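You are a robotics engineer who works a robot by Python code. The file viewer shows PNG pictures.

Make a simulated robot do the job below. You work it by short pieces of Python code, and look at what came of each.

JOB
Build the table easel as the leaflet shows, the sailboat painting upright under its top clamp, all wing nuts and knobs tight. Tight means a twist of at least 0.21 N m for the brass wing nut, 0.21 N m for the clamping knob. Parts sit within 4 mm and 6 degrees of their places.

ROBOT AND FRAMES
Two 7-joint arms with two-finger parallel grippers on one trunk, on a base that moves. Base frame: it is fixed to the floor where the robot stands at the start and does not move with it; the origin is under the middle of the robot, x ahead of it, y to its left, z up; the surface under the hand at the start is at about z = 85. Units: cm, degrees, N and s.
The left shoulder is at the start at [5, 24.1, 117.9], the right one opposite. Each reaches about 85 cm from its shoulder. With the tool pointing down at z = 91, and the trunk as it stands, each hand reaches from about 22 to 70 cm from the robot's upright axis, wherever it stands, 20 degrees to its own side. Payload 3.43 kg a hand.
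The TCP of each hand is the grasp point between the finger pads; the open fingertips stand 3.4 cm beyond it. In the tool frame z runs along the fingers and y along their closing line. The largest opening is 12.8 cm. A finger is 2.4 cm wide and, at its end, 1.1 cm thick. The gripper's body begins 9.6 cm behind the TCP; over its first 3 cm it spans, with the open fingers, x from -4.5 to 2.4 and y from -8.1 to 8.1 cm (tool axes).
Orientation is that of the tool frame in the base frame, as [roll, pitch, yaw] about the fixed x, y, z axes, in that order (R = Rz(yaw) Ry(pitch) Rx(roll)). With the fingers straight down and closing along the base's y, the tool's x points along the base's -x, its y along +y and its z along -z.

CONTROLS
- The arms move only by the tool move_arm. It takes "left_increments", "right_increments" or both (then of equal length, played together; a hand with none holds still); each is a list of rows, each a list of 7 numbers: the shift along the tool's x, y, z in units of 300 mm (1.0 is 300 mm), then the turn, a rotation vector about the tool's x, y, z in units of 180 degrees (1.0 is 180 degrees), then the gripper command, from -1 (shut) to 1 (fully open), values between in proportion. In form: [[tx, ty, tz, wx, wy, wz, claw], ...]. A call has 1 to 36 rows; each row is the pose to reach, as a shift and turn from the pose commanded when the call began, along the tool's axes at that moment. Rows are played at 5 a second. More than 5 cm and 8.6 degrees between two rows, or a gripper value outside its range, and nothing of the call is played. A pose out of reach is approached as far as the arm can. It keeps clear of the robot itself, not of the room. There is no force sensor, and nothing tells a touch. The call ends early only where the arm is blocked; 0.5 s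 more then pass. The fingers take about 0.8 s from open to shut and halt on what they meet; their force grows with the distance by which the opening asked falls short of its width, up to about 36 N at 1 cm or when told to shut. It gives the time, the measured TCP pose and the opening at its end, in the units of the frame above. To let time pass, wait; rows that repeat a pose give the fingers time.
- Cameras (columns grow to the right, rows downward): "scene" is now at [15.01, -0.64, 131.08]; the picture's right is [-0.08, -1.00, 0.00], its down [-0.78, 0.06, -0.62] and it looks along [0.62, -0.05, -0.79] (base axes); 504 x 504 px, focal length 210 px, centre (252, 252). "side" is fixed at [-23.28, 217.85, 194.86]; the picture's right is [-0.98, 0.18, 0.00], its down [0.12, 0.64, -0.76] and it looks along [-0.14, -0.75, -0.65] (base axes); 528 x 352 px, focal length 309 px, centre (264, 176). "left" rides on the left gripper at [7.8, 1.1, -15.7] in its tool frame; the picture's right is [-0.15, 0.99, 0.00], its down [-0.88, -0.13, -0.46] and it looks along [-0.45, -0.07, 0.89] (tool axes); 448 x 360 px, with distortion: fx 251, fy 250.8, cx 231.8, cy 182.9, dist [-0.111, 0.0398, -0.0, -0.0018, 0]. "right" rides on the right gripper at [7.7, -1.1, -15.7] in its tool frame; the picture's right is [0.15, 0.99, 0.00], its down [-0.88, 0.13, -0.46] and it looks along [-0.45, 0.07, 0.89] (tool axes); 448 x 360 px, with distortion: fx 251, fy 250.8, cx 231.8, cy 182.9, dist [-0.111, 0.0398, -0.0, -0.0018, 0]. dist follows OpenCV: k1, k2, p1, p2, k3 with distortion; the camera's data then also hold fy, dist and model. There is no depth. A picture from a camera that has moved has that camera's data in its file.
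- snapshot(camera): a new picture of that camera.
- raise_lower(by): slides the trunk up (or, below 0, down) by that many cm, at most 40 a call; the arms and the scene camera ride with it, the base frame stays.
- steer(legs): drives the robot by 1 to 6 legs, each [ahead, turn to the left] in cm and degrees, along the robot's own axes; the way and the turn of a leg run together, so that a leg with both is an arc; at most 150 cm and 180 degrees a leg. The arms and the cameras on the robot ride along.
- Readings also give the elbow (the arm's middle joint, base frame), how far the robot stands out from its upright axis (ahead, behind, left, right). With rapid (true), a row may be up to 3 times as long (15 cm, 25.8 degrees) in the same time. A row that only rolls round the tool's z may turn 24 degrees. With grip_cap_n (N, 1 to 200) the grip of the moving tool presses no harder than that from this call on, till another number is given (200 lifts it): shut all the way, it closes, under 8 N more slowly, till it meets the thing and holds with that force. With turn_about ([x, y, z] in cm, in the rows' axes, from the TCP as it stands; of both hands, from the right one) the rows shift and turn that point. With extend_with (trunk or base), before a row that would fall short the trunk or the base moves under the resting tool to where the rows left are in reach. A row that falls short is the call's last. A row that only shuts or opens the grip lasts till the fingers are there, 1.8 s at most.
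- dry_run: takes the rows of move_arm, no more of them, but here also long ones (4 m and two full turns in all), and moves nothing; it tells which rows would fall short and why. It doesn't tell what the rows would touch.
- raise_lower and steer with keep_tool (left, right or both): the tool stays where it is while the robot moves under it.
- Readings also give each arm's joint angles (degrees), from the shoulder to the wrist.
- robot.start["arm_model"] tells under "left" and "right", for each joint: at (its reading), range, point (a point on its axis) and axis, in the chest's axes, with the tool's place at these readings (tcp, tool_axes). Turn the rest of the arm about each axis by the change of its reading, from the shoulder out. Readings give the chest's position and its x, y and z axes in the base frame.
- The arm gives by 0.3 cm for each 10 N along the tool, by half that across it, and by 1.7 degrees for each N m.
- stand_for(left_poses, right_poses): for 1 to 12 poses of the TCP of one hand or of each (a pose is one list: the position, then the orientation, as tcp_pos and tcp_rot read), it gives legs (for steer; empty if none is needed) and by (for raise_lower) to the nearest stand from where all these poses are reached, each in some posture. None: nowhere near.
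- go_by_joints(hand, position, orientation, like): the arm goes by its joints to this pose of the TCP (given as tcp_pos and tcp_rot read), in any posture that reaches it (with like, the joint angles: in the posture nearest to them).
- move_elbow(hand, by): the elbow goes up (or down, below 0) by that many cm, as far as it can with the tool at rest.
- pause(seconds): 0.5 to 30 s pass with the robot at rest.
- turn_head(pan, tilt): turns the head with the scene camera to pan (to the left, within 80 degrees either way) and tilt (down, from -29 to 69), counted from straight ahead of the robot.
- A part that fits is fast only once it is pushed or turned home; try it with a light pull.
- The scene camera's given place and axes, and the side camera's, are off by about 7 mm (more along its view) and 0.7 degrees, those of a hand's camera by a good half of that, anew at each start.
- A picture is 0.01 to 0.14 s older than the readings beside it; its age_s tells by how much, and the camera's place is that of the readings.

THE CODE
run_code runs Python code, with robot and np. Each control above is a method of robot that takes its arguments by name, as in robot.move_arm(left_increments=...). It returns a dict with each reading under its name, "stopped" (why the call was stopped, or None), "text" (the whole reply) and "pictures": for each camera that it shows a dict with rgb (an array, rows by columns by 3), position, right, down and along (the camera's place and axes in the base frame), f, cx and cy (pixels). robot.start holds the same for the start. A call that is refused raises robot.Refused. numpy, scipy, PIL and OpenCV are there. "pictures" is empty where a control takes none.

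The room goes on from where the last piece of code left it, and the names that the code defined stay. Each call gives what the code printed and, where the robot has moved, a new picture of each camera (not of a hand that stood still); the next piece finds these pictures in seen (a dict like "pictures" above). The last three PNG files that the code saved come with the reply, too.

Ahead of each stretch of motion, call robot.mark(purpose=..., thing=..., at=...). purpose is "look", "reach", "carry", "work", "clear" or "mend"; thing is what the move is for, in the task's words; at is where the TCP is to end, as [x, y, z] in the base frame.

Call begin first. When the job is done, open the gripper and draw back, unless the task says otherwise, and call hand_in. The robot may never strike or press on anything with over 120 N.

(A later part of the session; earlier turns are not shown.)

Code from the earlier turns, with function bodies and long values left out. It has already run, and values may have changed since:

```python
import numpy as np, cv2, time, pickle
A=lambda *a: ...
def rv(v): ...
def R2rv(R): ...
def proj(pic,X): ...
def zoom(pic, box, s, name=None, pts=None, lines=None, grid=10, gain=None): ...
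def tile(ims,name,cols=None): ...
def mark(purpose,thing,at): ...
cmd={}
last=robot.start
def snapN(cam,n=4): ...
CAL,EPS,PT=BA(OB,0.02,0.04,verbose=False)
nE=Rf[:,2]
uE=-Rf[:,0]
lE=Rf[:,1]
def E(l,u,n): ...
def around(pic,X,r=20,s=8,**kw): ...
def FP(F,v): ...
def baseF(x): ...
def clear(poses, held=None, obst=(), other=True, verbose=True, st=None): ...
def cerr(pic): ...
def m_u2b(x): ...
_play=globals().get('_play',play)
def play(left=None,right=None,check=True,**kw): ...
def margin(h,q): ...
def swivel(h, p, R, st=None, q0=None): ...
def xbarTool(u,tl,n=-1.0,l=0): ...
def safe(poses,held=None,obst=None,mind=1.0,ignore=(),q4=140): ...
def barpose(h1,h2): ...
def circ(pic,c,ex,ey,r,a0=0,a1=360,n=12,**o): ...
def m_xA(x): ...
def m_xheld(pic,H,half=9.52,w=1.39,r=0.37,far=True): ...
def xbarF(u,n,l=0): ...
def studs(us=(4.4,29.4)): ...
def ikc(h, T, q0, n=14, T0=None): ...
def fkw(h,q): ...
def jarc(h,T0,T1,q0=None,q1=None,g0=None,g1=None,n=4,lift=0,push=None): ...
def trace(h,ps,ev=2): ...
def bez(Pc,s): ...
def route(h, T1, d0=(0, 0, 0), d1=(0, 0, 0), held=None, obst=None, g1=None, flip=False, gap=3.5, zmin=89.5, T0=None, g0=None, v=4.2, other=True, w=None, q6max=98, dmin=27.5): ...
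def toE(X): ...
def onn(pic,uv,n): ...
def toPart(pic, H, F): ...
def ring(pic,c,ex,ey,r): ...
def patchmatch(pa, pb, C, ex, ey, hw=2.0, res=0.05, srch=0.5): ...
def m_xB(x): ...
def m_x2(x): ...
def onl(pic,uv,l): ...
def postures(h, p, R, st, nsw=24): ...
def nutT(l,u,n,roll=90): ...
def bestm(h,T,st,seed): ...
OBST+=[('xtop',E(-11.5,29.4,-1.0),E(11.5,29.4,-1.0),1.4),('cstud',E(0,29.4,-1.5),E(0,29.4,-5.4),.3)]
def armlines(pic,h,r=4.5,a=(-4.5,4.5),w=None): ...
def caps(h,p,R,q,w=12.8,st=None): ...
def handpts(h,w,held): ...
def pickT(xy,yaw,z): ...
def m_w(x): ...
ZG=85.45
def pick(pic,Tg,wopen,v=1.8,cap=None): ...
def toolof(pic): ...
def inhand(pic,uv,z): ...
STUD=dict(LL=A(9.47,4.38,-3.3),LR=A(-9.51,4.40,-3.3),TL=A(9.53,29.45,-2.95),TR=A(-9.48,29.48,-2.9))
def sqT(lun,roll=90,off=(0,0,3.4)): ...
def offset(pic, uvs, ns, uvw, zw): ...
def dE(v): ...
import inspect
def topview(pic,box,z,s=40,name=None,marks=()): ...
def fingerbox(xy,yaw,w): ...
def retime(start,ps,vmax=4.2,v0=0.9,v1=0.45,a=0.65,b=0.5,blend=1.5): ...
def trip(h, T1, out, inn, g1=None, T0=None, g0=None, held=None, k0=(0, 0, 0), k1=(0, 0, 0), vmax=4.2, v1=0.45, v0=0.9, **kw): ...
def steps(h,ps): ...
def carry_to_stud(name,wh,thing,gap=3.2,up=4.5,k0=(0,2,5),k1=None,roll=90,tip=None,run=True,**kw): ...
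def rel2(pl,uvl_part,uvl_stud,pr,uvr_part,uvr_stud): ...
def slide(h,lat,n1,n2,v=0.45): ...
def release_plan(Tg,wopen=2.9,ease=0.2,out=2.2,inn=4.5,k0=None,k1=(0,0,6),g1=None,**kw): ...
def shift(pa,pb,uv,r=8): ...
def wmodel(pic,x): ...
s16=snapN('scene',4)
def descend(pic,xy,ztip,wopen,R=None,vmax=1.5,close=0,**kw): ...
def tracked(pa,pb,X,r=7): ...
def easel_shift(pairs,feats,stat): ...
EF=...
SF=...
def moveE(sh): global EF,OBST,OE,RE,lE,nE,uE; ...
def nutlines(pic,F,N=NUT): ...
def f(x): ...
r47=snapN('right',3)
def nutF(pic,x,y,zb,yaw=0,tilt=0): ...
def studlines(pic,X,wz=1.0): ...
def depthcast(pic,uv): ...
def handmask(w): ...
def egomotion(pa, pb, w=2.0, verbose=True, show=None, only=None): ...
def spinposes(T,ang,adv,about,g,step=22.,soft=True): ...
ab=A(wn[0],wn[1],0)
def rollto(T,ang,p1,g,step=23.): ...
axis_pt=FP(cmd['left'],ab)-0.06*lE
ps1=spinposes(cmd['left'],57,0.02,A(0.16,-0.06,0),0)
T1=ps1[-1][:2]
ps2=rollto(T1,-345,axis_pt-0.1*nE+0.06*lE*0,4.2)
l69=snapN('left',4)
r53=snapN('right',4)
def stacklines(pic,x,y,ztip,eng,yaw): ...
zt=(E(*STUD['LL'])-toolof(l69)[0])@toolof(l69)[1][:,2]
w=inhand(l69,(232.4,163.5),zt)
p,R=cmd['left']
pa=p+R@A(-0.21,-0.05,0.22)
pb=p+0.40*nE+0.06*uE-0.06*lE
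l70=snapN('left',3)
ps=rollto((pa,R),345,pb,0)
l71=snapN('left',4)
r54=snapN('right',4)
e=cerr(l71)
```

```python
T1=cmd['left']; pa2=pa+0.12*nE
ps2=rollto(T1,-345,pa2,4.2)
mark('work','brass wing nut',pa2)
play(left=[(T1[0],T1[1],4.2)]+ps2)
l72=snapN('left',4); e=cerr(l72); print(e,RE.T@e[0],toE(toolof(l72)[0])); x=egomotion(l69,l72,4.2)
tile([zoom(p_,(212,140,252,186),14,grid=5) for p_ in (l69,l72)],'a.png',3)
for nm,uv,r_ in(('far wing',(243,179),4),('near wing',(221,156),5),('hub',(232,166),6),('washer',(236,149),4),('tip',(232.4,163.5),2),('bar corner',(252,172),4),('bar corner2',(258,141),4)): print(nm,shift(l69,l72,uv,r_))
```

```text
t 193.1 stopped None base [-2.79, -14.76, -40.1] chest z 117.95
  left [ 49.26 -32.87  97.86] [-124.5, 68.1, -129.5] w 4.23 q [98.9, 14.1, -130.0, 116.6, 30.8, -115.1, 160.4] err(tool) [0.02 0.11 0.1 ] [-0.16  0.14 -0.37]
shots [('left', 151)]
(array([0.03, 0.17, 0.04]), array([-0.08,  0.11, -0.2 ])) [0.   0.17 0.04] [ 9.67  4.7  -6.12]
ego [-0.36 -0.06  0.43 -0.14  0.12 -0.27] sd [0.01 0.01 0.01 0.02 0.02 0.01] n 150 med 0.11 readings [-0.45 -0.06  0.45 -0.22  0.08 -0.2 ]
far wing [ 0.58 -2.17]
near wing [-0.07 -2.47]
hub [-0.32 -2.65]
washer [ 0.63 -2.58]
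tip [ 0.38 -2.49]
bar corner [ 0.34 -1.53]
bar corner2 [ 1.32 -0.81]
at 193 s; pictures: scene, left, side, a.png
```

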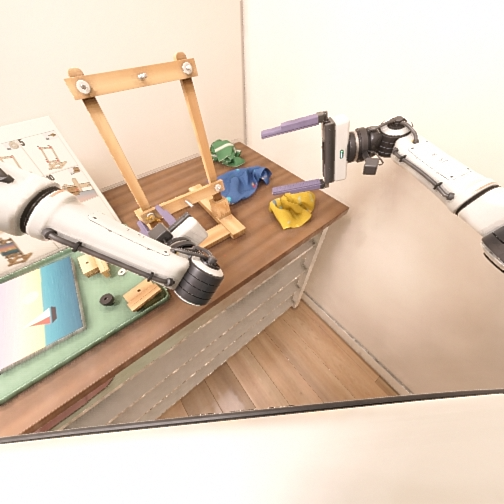

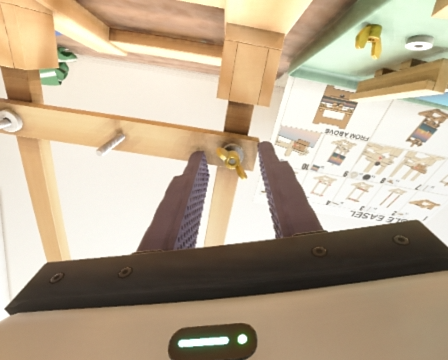

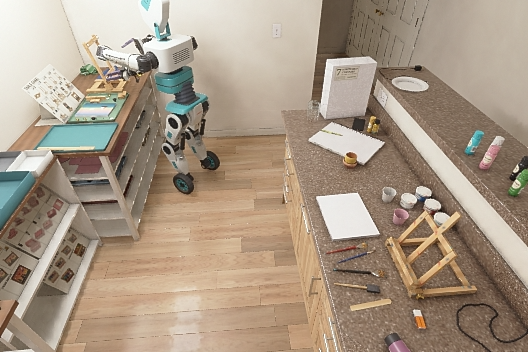

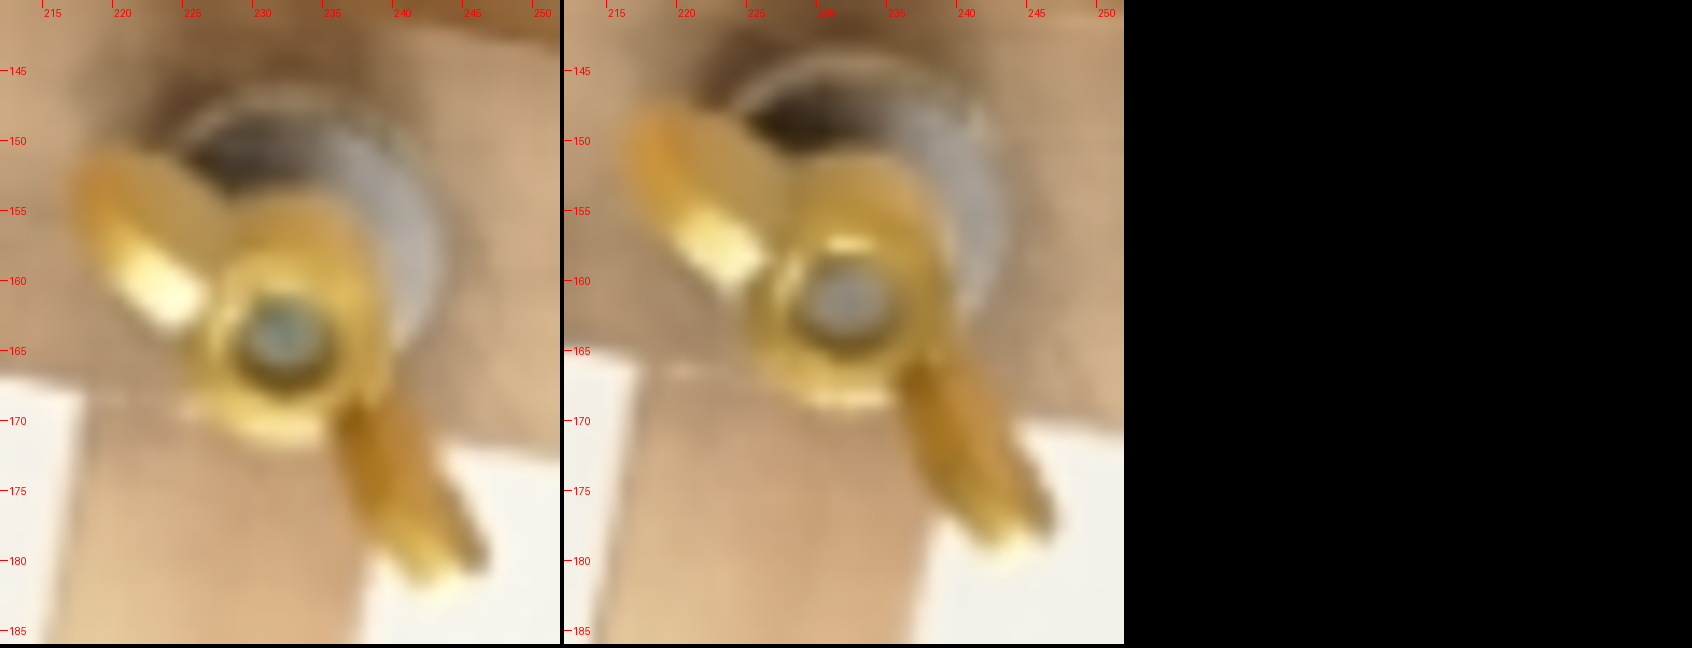

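```python
def stroke(pa,pb,Ra,ang=345,cap=10):
    ps=rollto((pa,Ra),ang,pb,0)
    return _play(left=[(pa,Ra,0)]+ps,grip_cap_n=cap)
def wind(pa,ang=345,wo=4.2):
    T1=cmd['left']; return _play(left=[(T1[0],T1[1],wo)]+rollto(T1,-ang,pa,wo))
Ra=cmd['left'][1]; pa=cmd['left'][0]-0.05*uE
for k in range(2):
    pb=pa+0.1*nE-0.08*uE-0.06*lE
    mark('work','brass wing nut',pb); r=stroke(pa,pb,Ra)
    if r['stopped'] or r['left_gripper_width']>1.25: break
    pa=pa+0.1*nE-(0.05*uE if k==0 else 0); r=wind(pa)
    if r['stopped']: break
l73=snapN('left',4); e=cerr(l73); print(e,RE.T@e[0],toE(toolof(l73)[0])); x=egomotion(l72,l73,4.2)
tile([zoom(p_,(212,140,252,186),14,grid=5) for p_ in (l72,l73)],'a.png',3)
```

```text
t 199.4 stopped None base [-2.79, -14.76, -40.1] chest z 117.93
  left [ 49.1  -32.93  97.71] [-111.1, 55.2, -114.8] w 1.1 q [113.7, -3.2, -146.7, 116.2, 50.4, -99.9, -166.2] err(tool) [ 0.04  0.12 -0.11] [ 0.19 -0.06  0.05]
t 203.9 stopped None base [-2.79, -14.76, -40.1] chest z 117.91
  left [ 49.17 -32.83  97.64] [-124.4, 68.2, -129.5] w 4.24 q [98.2, 14.3, -129.8, 116.1, 30.2, -115.2, 159.9] err(tool) [ 0.14  0.18 -0.04] [-0.06  0.08 -0.29]
t 210.2 stopped None base [-2.79, -14.76, -40.1] chest z 117.75
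  left [ 49.26 -32.88  97.62] [-111.5, 55.0, -115.0] w 1.11 q [114.1, -3.4, -146.9, 116.2, 50.8, -99.2, -166.2] err(tool) [ 0.01  0.18 -0.05] [-0.04  0.12 -0.1 ]
t 214.5 stopped None base [-2.79, -14.76, -40.1] chest z 118.04
  left [ 49.38 -32.95  97.55] [-123.7, 68.4, -128.9] w 4.23 q [97.8, 14.5, -129.7, 116.0, 29.5, -115.5, 159.6] err(tool) [0.21 0.1  0.09] [ 0.08 -0.21 -0.25]
shots [('left', 152)]
(array([ 0.02,  0.09, -0.1 ]), array([-0.03, -0.12, -0.24])) [ 0.03  0.09 -0.1 ] [ 9.59  4.46 -5.89]
ego [ 0.19  0.03  0.22  0.07 -0.41  0.15] sd [0.   0.   0.01 0.01 0.01 0.01] n 149 med 0.06 readings [ 0.25 -0.01  0.23  0.04 -0.22 -0.04]
at 215 s; pictures: scene, side, a.png
```

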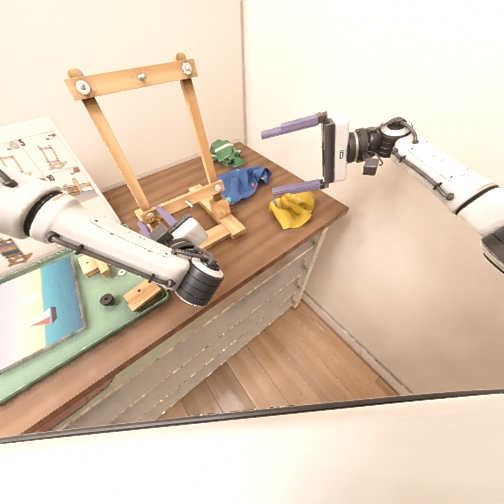

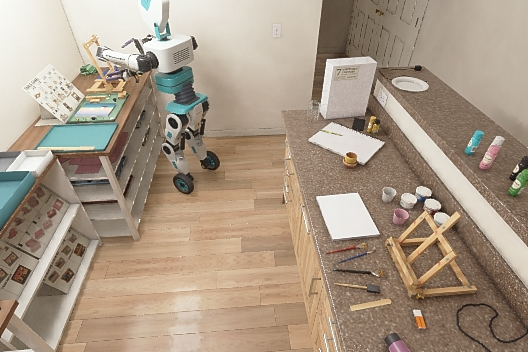

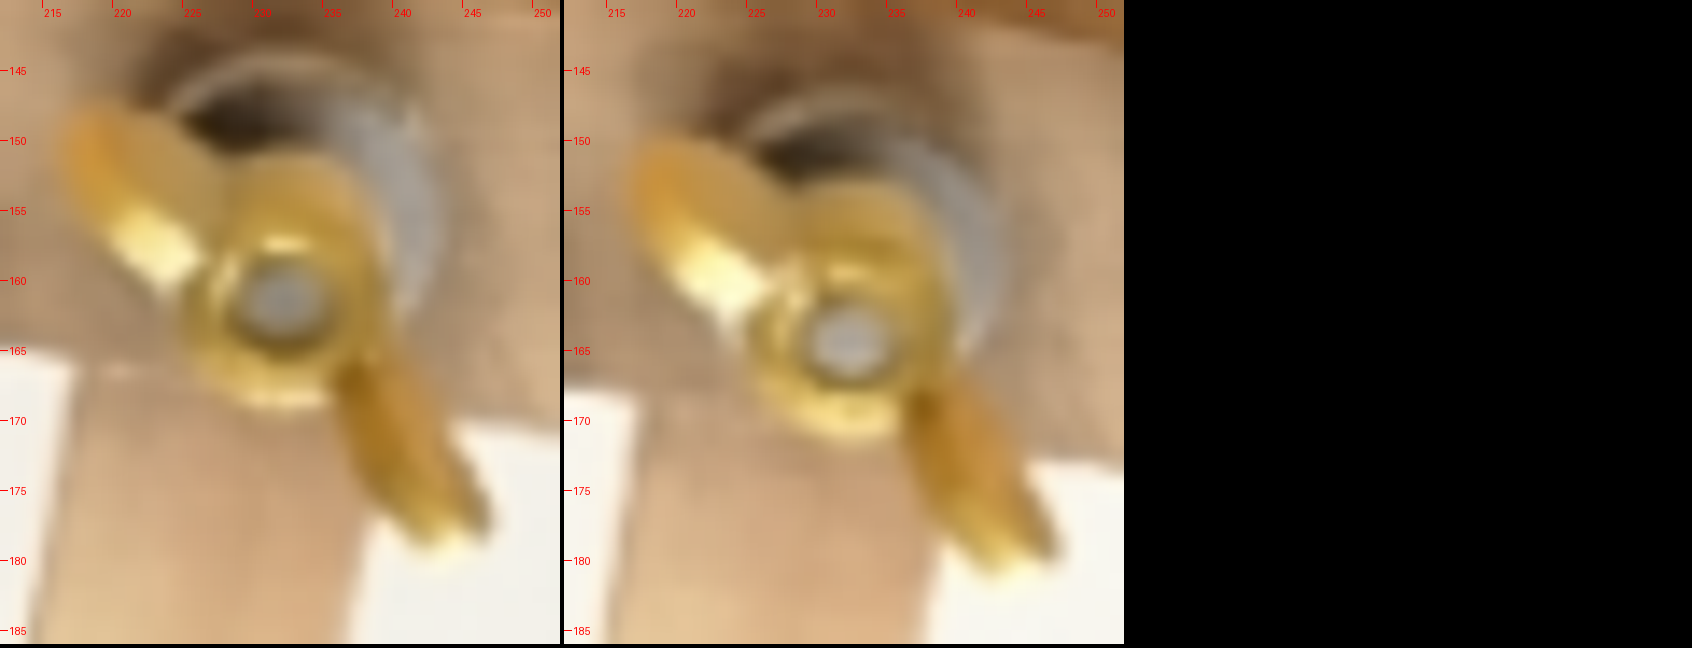

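```python
def stroke_parts(pa,pb,Ra,parts,cap=10,wlim=1.22,first=True):
    done=0; tot=345.; T=(pa,Ra)
    for i,a in enumerate(parts):
        done+=a; ps=rollto(T,a,pa+(pb-pa)*done/tot,0)
        r=_play(left=([(pa,Ra,0)] if i==0 and first else [])+ps,grip_cap_n=cap,show=False); T=ps[-1][:2]
        print('  turned',done,'w',r['left_gripper_width'],'q7',r['left_joint angles'][6],'t',r['clock'],r['stopped'])
        if r['stopped'] or r['left_gripper_width']>wlim: return True
    return False
pa=pa+0.05*uE
for parts in ([345],[172,173]):
    pb=pa+0.1*nE-0.05*uE-0.06*lE
    mark('work','brass wing nut',pb); seat=stroke_parts(pa,pb,Ra,parts)
    if seat: break
    pa=pa+0.1*nE; r=wind(pa)
l74=snapN('left',4); e=cerr(l74); print(e,RE.T@e[0],toE(toolof(l74)[0]))
tile([zoom(p_,(212,140,252,186),14,grid=5) for p_ in (l73,l74)],'a.png',3)
```

```text
turned 345 w 1.55 q7 -166.1 t 221.0 None
shots [('left', 153)]
(array([-0.  ,  0.27,  1.07]), array([ 1.08, -1.68, -0.46])) [-0.26  0.27  1.04] [ 9.71  5.6  -6.09]
at 221 s; pictures: scene, left, side, a.png
```

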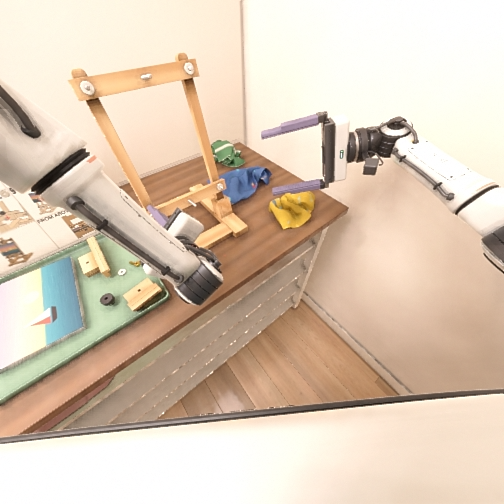

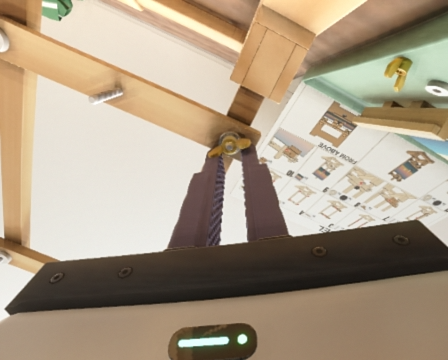

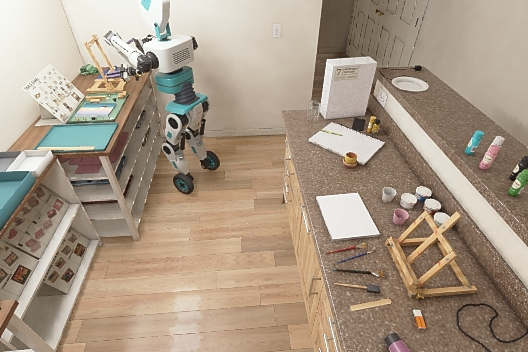

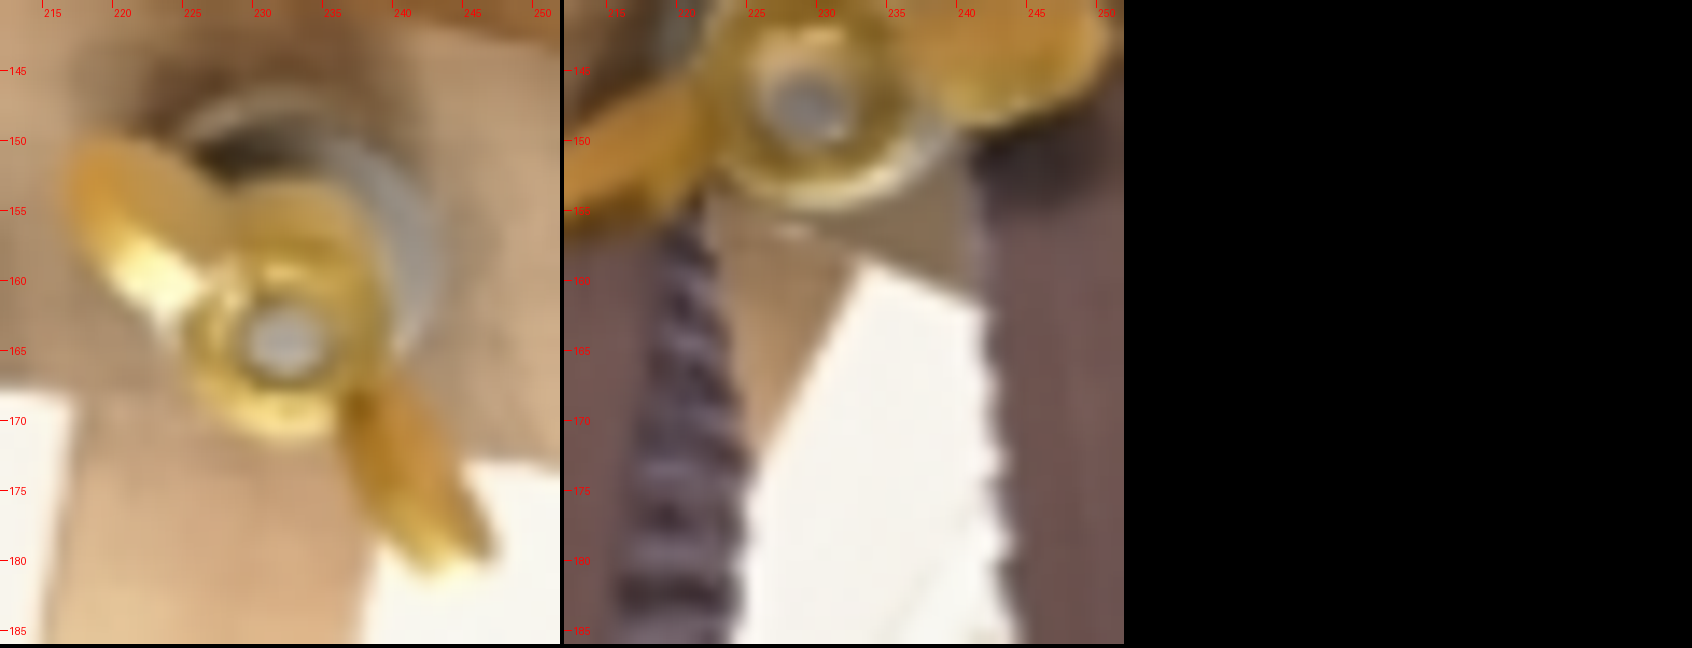

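```python
p,R=cmd['left']; d_=0.3*lE+1.25*uE-0.1*nE
mark('mend','brass wing nut',p+d_)
_play(left=[(p+d_*0.4,R,0),(p+d_*0.8,R,0),(p+d_,R,0),(p+d_,R,4.2)])
l75=snapN('left',4); r55=snapN('right',4); s17=snapN('scene',4); e=cerr(l75); print(e,RE.T@e[0],toE(toolof(l75)[0]))
tile([zoom(l75,(195,120,265,180),10,grid=5),zoom(r55,(100,0,420,260),3,grid=20)],'a.png',2)
```

```text
t 222.3 stopped None base [-2.79, -14.76, -40.1] chest z 117.87
  left [ 49.54 -32.71  98.96] [-111.3, 55.3, -114.8] w 4.21 q [115.7, -1.7, -146.1, 117.4, 50.3, -99.5, -167.6] err(tool) [ 0.03  0.08 -0.07] [-0.01 -0.1   0.14]
shots [('left', 154)]
shots [('right', 155)]
shots [('scene', 156)]
(array([0.09, 0.05, 0.03]), array([-0.04, -0.07,  0.08])) [0.08 0.06 0.04] [ 9.8   5.86 -5.85]
at 222 s; pictures: scene, left, side, a.png
```

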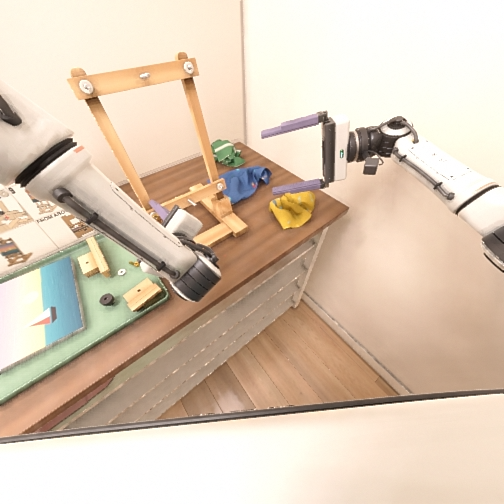

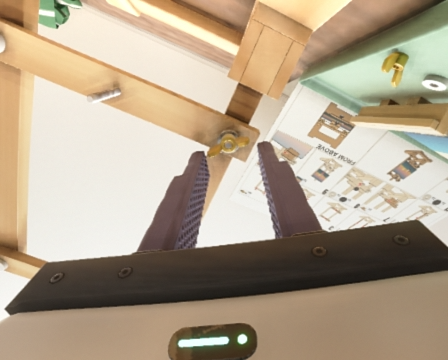

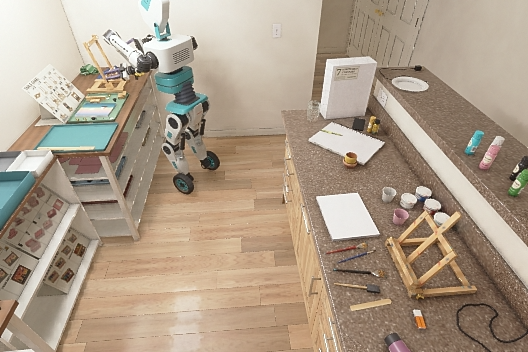

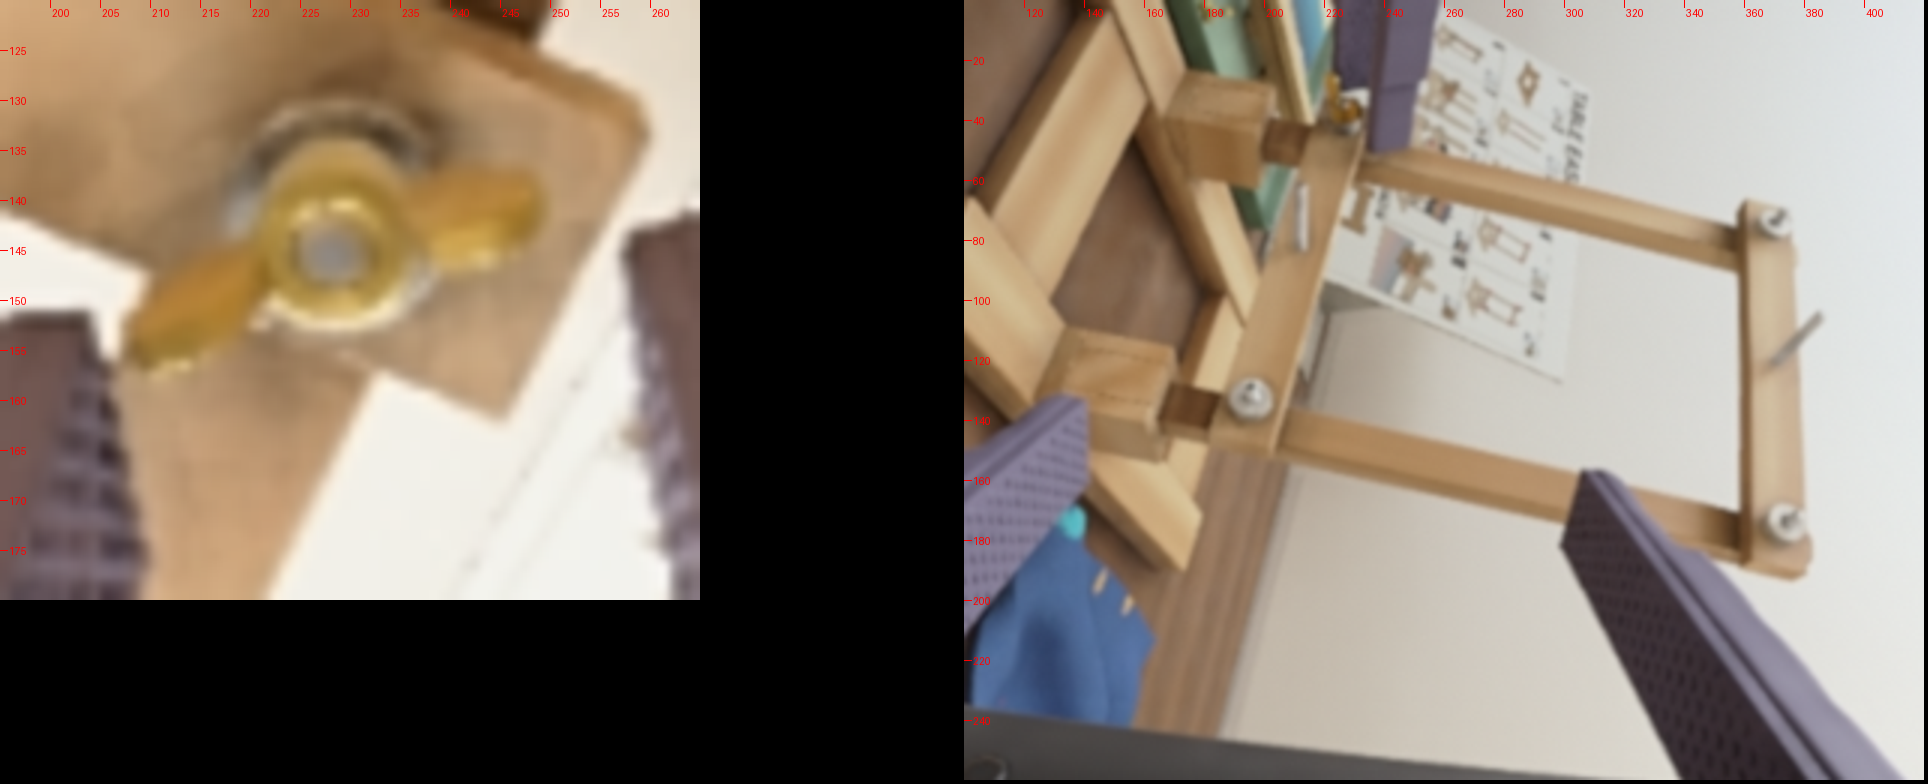

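```python
EFb=EF[:4]+[E(11,0,-1.7),E(-11,0,-1.7),E(-8,0,-1.7),E(-11,-4,-1.7),E(-8,-4,-1.7),E(-11,0,1.7),E(8,-4,-1.7),E(8,0,-1.7)]
sh2=easel_shift([(s16,s17),(r47,r55)],EFb,SF)
print('top:',[(tracked(r47,r55,X)-proj(r55,X)).round(1) for X in (E(*STUD['TL']),E(*STUD['TR']),E(*STUD['LR'])) if tracked(r47,r55,X) is not None],[(tracked(s16,s17,X)-proj(s17,X)).round(1) for X in (E(*STUD['TL']),E(0,29.4,-3),E(*STUD['LR'])) if tracked(s16,s17,X) is not None])
tile([zoom(s16,(50,40,260,280),4,grid=20),zoom(s17,(50,40,260,280),4,grid=20)],'a.png',2)
```

```text
shift [-0.07 -0.68  1.05] n [(0, 7, 9), (1, 9, 17)] rms 0.97
   0 [-11.   -0.    1.7] 1 [-0.78  0.25]
   1 [11.   0.  -1.7] 1 [-0.91 -0.01]
   1 [41.4 21.4 24.4] 0 [ 0.55 -1.61]
   1 [38.4 15.7 22.6] 0 [-5.23 -2.95]
   1 [38.  13.1 21.8] 0 [-3.44 -2.45]
   1 [33.2 13.3 22.1] 0 [ 0.03 -1.76]
   1 [-32.2  -3.9   6.1] 0 [4.12 0.28]
   1 [-32.9   2.   33.8] 0 [-1.39 -0.09]
top: [array([0.9, 3.2]), array([-0.4,  5.8]), array([-1.2,  5.8])] [array([ 3.4, -0.4]), array([ 2.1, -1.3])]
at 222 s; pictures: a.png
```

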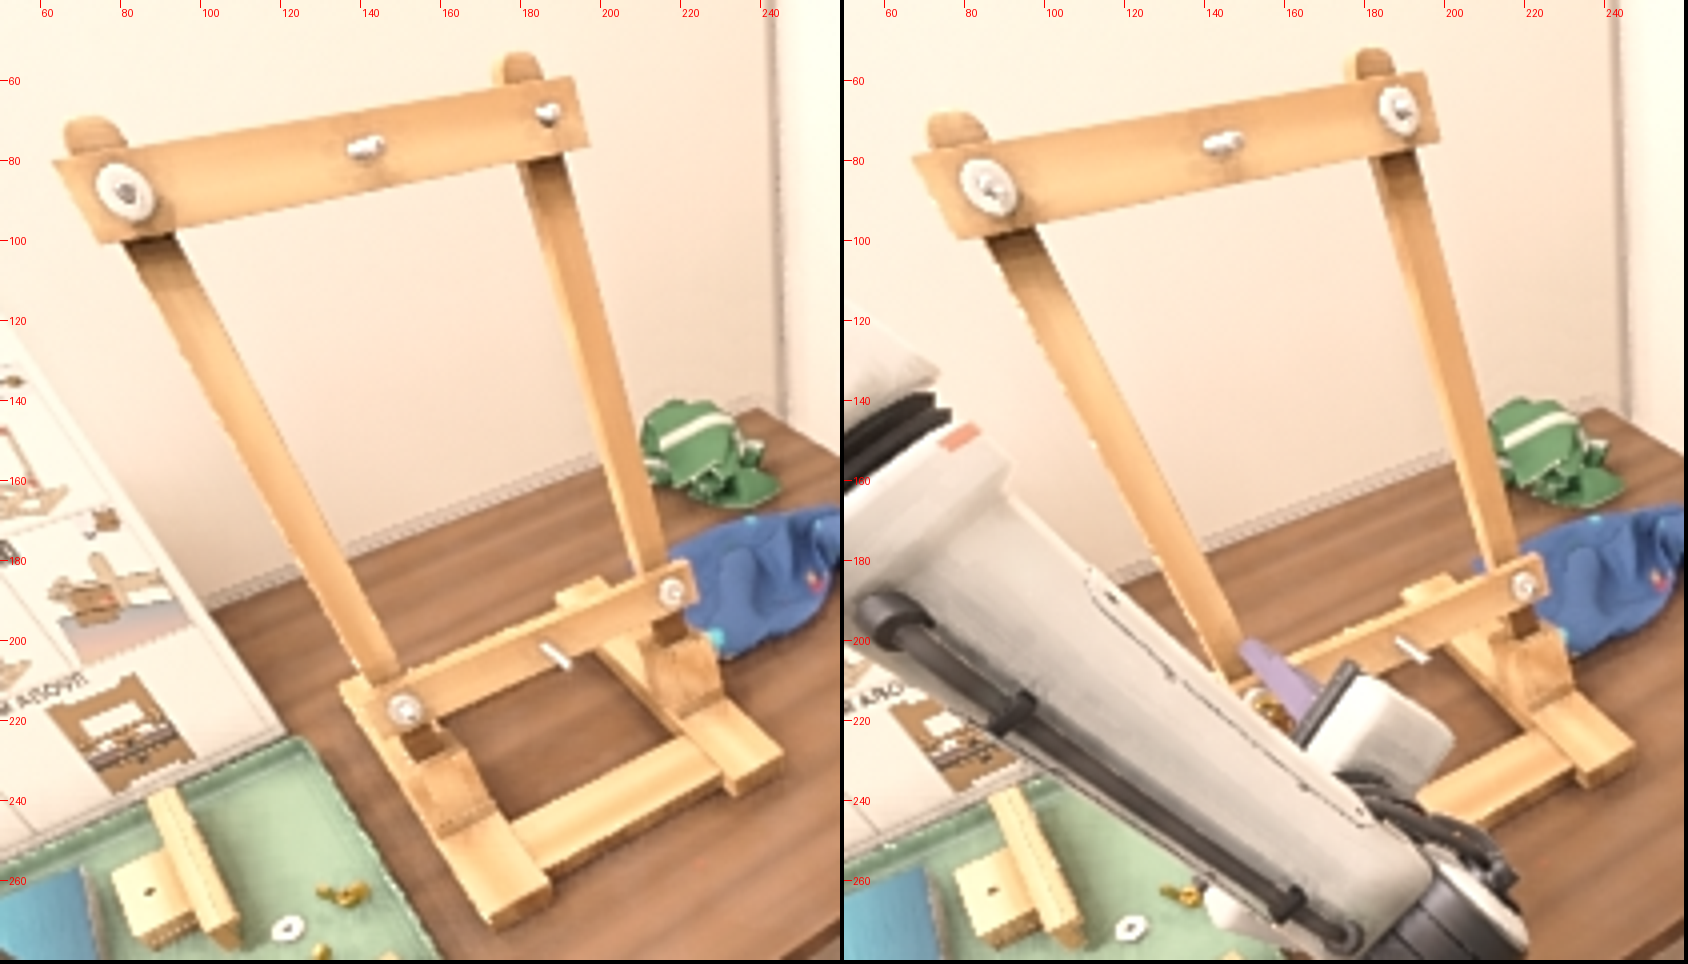

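```python
moveE(sh2)
T=toolof(l75); X=E(*STUD['LL']); zt=(X-T[0])@T[1][:,2]; w=inhand(l75,(228.3,145.3),zt); print(zt,w,toE(FP(T,w)))
def nutang(pic,uva,uvb,z):
    a=inhand(pic,uva,z); b=inhand(pic,uvb,z); d=a-b; return np.degrees(np.arctan2(d[1],d[0]))
print(nutang(l75,(209.5,155.5),(248,144),zt-0.8))
tile([zoom(l75,(200,120,256,166),14,grid=5,lines=stacklines(l75,w[0],w[1],zt,0.95,a_)) for a_ in (-97,-103)],'a.png',3)
```

```text
OE [ 52.9  -43.68  92.1 ] yaw -6.039131432607237
2.3924358229523954 [ 1.66 -0.13  2.39] [ 9.53  4.57 -3.3 ]
-98.89518233956665
at 222 s; pictures: none, as the robot has not moved
```

```python
p,R=cmd['left']; pc=p+R@A(w[0],w[1]+0.055,-0.22); print(toE(pc))
ps=[(p+(pc-p)*s,R@rv([0,0,-a]),4.6) for s,a in ((0.35,2),(0.7,7),(0.95,15),(1,23))]
ps+=[(pc,R@rv([0,0,-a]),4.6) for a in (46,69,84)]
mark('mend','brass wing nut',pc); _play(left=ps)
l76=snapN('left',4)
zt=(E(*STUD['LL'])-toolof(l76)[0])@toolof(l76)[1][:,2]; print(zt)
tile([zoom(l76,(205,135,260,190),12,grid=5,lines=stacklines(l76,0,-0.055,zt,0.95,-15)),zoom(l76,(205,135,260,190),12,grid=5)],'b.png',2)
```

```text
[ 9.55  4.5  -5.99]
t 224.3 stopped None base [-2.8, -14.76, -40.1] chest z 117.88
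  left [ 49.   -33.65  97.51] [-103.4, -26.6, -90.8] w 4.58 q [100.3, 10.9, -132.0, 114.7, 34.0, -113.6, -98.1] err(tool) [-0.11  0.2   0.04] [ 0.14 -0.15 -0.3 ]
shots [('left', 157)]
2.681662797493404
at 224 s; pictures: scene, left, side, b.png
```

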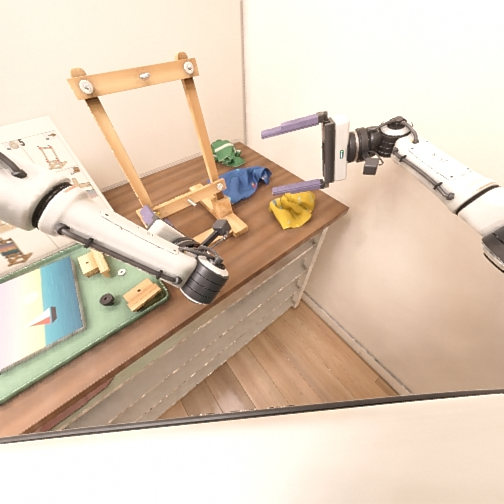

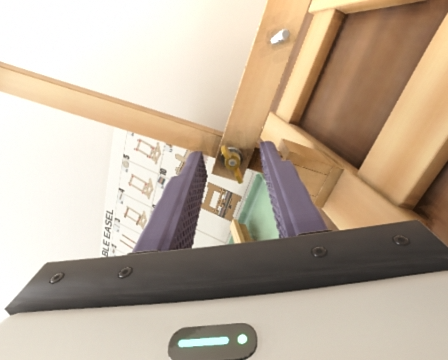

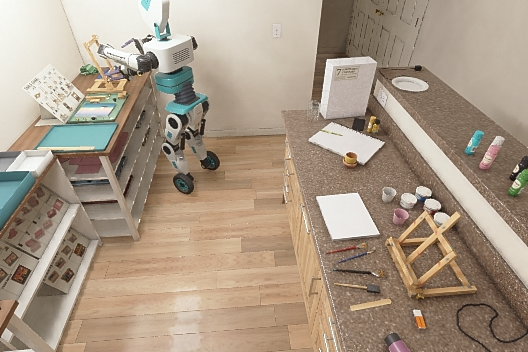

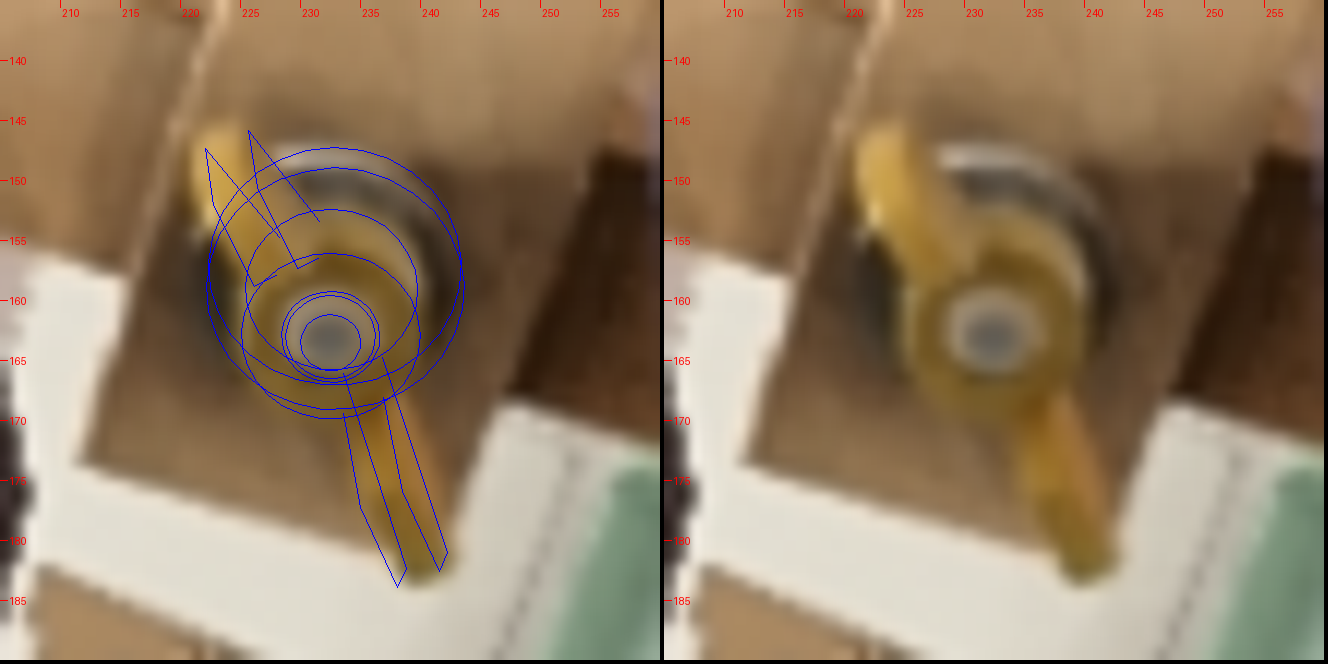

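```python
p,R=cmd['left']; mark('work','brass wing nut',p)
r=_play(left=[(p,R,0)],grip_cap_n=10); l77=snapN('left',4); egomotion(l76,l77,4.6)
R2=R@rv([0,0,10]); r=_play(left=[(p,R@rv([0,0,a]),0) for a in (4,8,10)],grip_cap_n=10); l78=snapN('left',4); x=egomotion(l77,l78,2)
print('lag',10-x[5])
tile([zoom(p_,(205,135,260,190),12,grid=5) for p_ in (l77,l78)],'b.png',2)
```

```text
t 227.2 stopped None base [-2.79, -14.76, -40.1] chest z 117.88
  left [ 48.89 -33.54  97.64] [-103.4, -26.6, -90.9] w 1.13 q [100.4, 10.9, -131.9, 114.8, 34.1, -113.6, -98.2] err(tool) [-0.15  0.06 -0.11] [ 0.09 -0.06 -0.28]
shots [('left', 158)]
ego [ 0.01 -0.02 -0.    0.01  0.04  0.02] sd [0.01 0.01 0.01 0.02 0.03 0.02] n 53 med 0.05 readings [ 0.12  0.05 -0.04 -0.18  0.06 -0.02]
t 228.5 stopped None base [-2.79, -14.76, -40.1] chest z 117.88
  left [ 48.9  -33.56  97.66] [-102.5, -17.6, -93.3] w 1.37 q [102.1, 9.5, -133.8, 114.9, 36.1, -112.2, -105.4] err(tool) [-0.12  0.07 -0.1 ] [ 0.09  0.08 -1.01]
shots [('left', 159)]
ego [-0.12  0.12  0.12  0.29  0.42  9.17] sd [0.02 0.02 0.02 0.04 0.05 0.03] n 54 med 0.26 readings [ 0.02 -0.01 -0.01  0.03  0.19  9.22]
lag 0.8311251193504603
at 229 s; pictures: scene, left, side, b.png
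```

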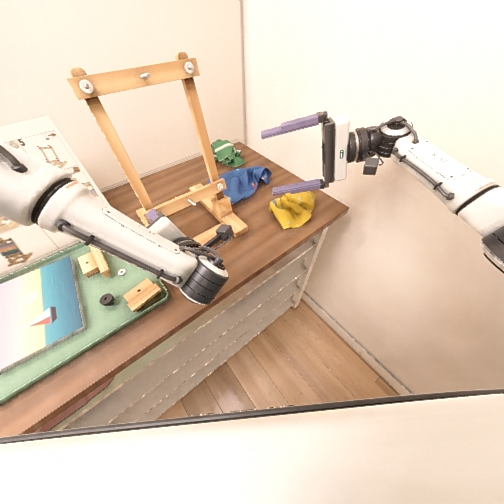

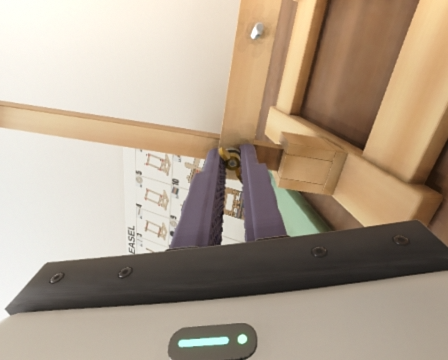

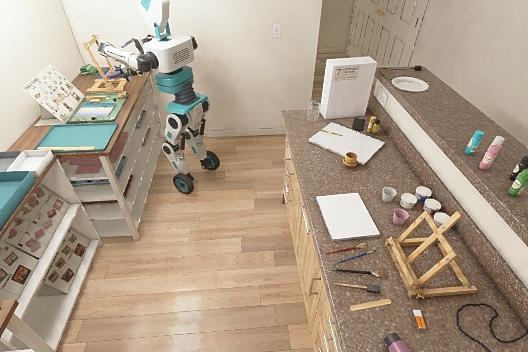

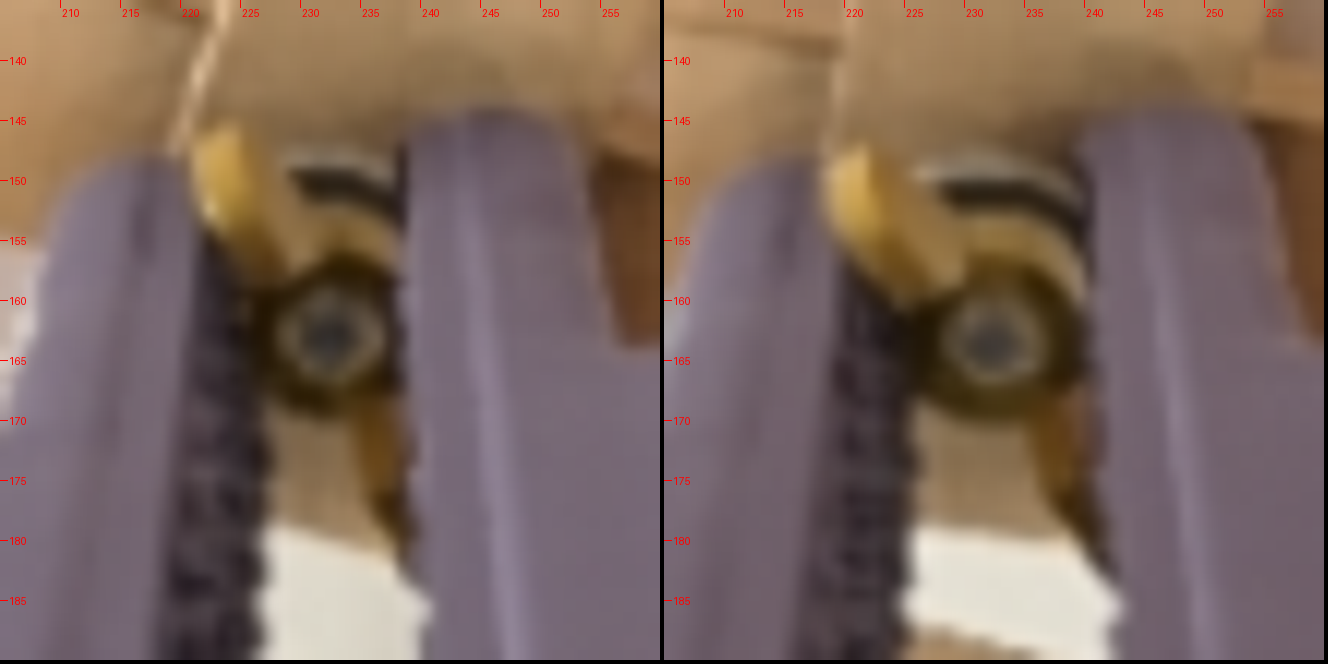

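```python
p,R=cmd['left']; mark('clear','brass wing nut',p)
r=_play(left=[(p,R,4.2)]); l79=snapN('left',4); x=egomotion(l78,l79,4.2); print('twist >=',x[5]/1.7)
zt=(E(*STUD['LL'])-toolof(l79)[0])@toolof(l79)[1][:,2]
tile([zoom(l76,(205,135,260,190),12,grid=5,lines=nutlines(l76,nutF(l76,0.03,-0.055,zt+0.95,-17))),zoom(l79,(205,135,260,190),12,grid=5,lines=nutlines(l79,nutF(l79,0.03,-0.055,zt+0.95,-27)))],'b.png',2)
```

```text
t 229.3 stopped None base [-2.79, -14.76, -40.1] chest z 117.88
  left [ 48.9  -33.56  97.64] [-102.2, -16.4, -93.4] w 4.19 q [102.2, 9.1, -134.0, 114.7, 36.4, -112.3, -106.2] err(tool) [-0.12  0.09 -0.1 ] [ 0.36 -0.09  0.18]
shots [('left', 160)]
ego [-0.01  0.03  0.    0.27 -0.19  1.14] sd [0.01 0.01 0.01 0.03 0.04 0.03] n 40 med 0.08 readings [-0.01  0.02 -0.05  0.24 -0.12  1.1 ]
twist >= 0.6686812050816353
at 229 s; pictures: scene, left, side, b.png
```

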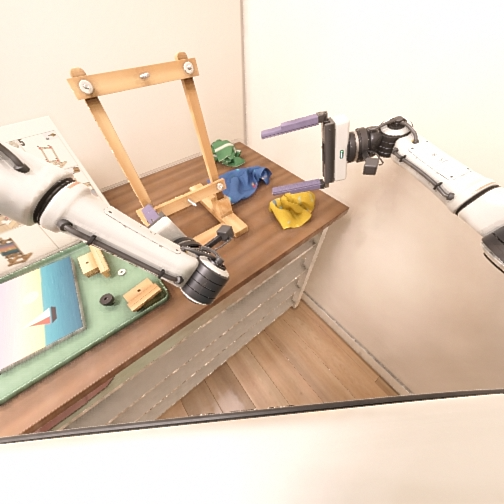

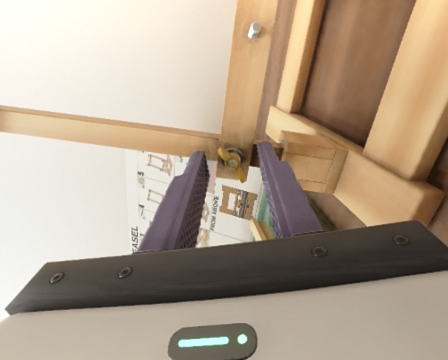

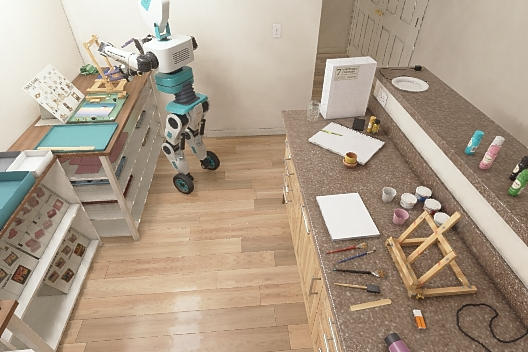

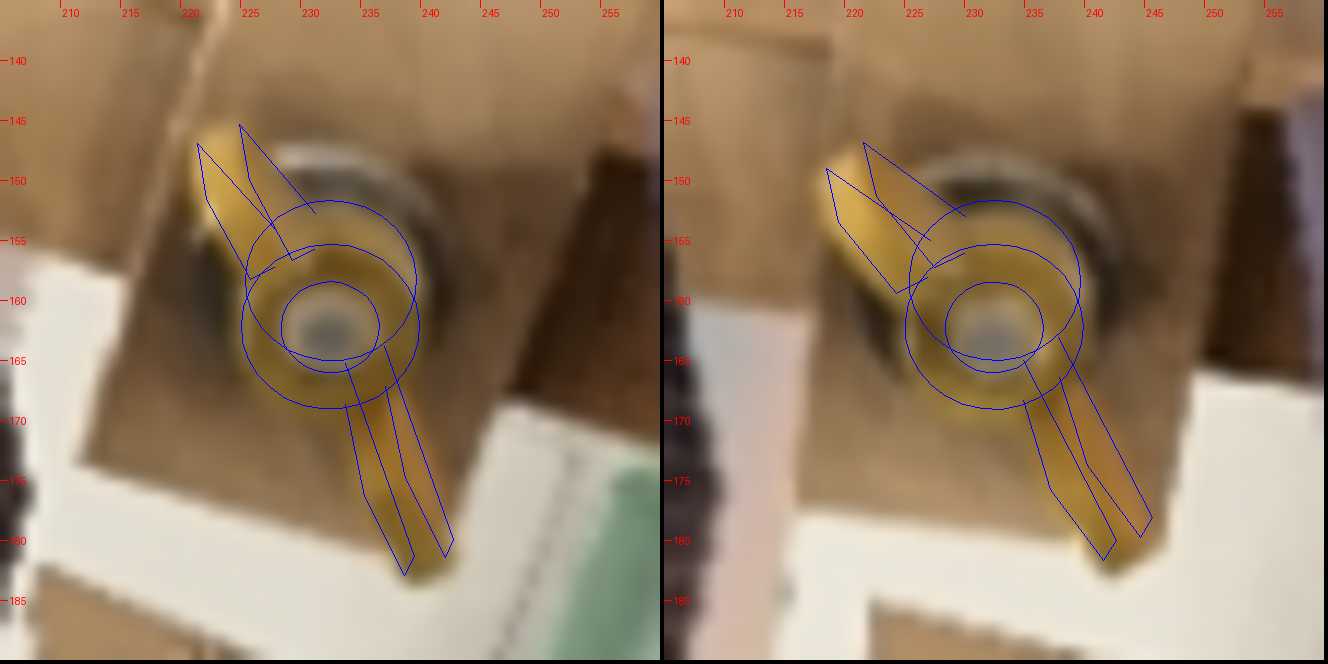

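```python
OBST.append(('nutLL',E(9.5,4.45,-3.0),E(9.5,4.45,-3.2),1.7))
for yw in (-129,-120,-112,-105,51,68):
    T=pickT(PT['nD'][:2],yw,ZG+0.25); w=clear({'left':[(T[0],T[1],2.4)]},None,OBST,verbose=False)
    print(yw,sorted([(v[0],k[1:]) for k,v in w.items() if 'table' not in k])[:3])
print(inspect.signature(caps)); 
for c in caps('left',*cmd['left'],A(last['left_joint angles']),2): print(c[0],cmd['left'][1].T@(c[1]-cmd['left'][0]),cmd['left'][1].T@(c[2]-cmd['left'][0]),c[3])
T=sqT(STUD['LR']+A(0,0,0.5),-18,(0,0,3.58)); ps=spinposes(T,345,0,A(0,0,0),4.2)
w=clear({'left':ps},None,OBST)
print(cmd['right'])
```

```text
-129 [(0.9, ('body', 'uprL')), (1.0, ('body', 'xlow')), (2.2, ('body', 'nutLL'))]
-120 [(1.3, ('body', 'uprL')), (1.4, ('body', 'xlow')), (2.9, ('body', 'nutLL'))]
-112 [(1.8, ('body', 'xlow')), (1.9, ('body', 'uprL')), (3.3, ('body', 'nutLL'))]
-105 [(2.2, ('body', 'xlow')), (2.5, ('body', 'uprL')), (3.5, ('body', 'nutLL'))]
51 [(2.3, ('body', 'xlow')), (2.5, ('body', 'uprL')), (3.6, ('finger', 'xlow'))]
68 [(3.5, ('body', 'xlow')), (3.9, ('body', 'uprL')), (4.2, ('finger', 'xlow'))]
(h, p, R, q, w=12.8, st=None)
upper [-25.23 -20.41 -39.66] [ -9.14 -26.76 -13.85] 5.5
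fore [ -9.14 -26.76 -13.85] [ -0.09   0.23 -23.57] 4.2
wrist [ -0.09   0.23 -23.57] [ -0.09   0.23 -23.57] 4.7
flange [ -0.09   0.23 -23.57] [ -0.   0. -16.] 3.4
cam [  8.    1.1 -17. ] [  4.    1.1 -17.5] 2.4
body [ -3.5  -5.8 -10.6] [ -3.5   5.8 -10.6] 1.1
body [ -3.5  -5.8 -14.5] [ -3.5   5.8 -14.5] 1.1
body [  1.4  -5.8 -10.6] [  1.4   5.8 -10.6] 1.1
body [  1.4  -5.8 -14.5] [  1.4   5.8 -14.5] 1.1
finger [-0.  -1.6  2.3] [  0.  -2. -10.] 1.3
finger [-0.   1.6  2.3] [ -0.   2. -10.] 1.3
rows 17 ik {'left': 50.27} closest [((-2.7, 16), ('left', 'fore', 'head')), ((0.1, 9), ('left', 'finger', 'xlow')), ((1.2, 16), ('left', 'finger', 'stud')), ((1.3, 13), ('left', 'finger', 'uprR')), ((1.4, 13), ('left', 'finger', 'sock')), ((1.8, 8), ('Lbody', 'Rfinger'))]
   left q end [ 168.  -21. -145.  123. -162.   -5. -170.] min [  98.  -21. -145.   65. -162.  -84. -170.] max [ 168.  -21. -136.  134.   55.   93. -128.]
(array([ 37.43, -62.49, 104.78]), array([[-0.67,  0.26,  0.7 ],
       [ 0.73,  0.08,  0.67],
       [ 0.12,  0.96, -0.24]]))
at 229 s; pictures: none, as the robot has not moved
```

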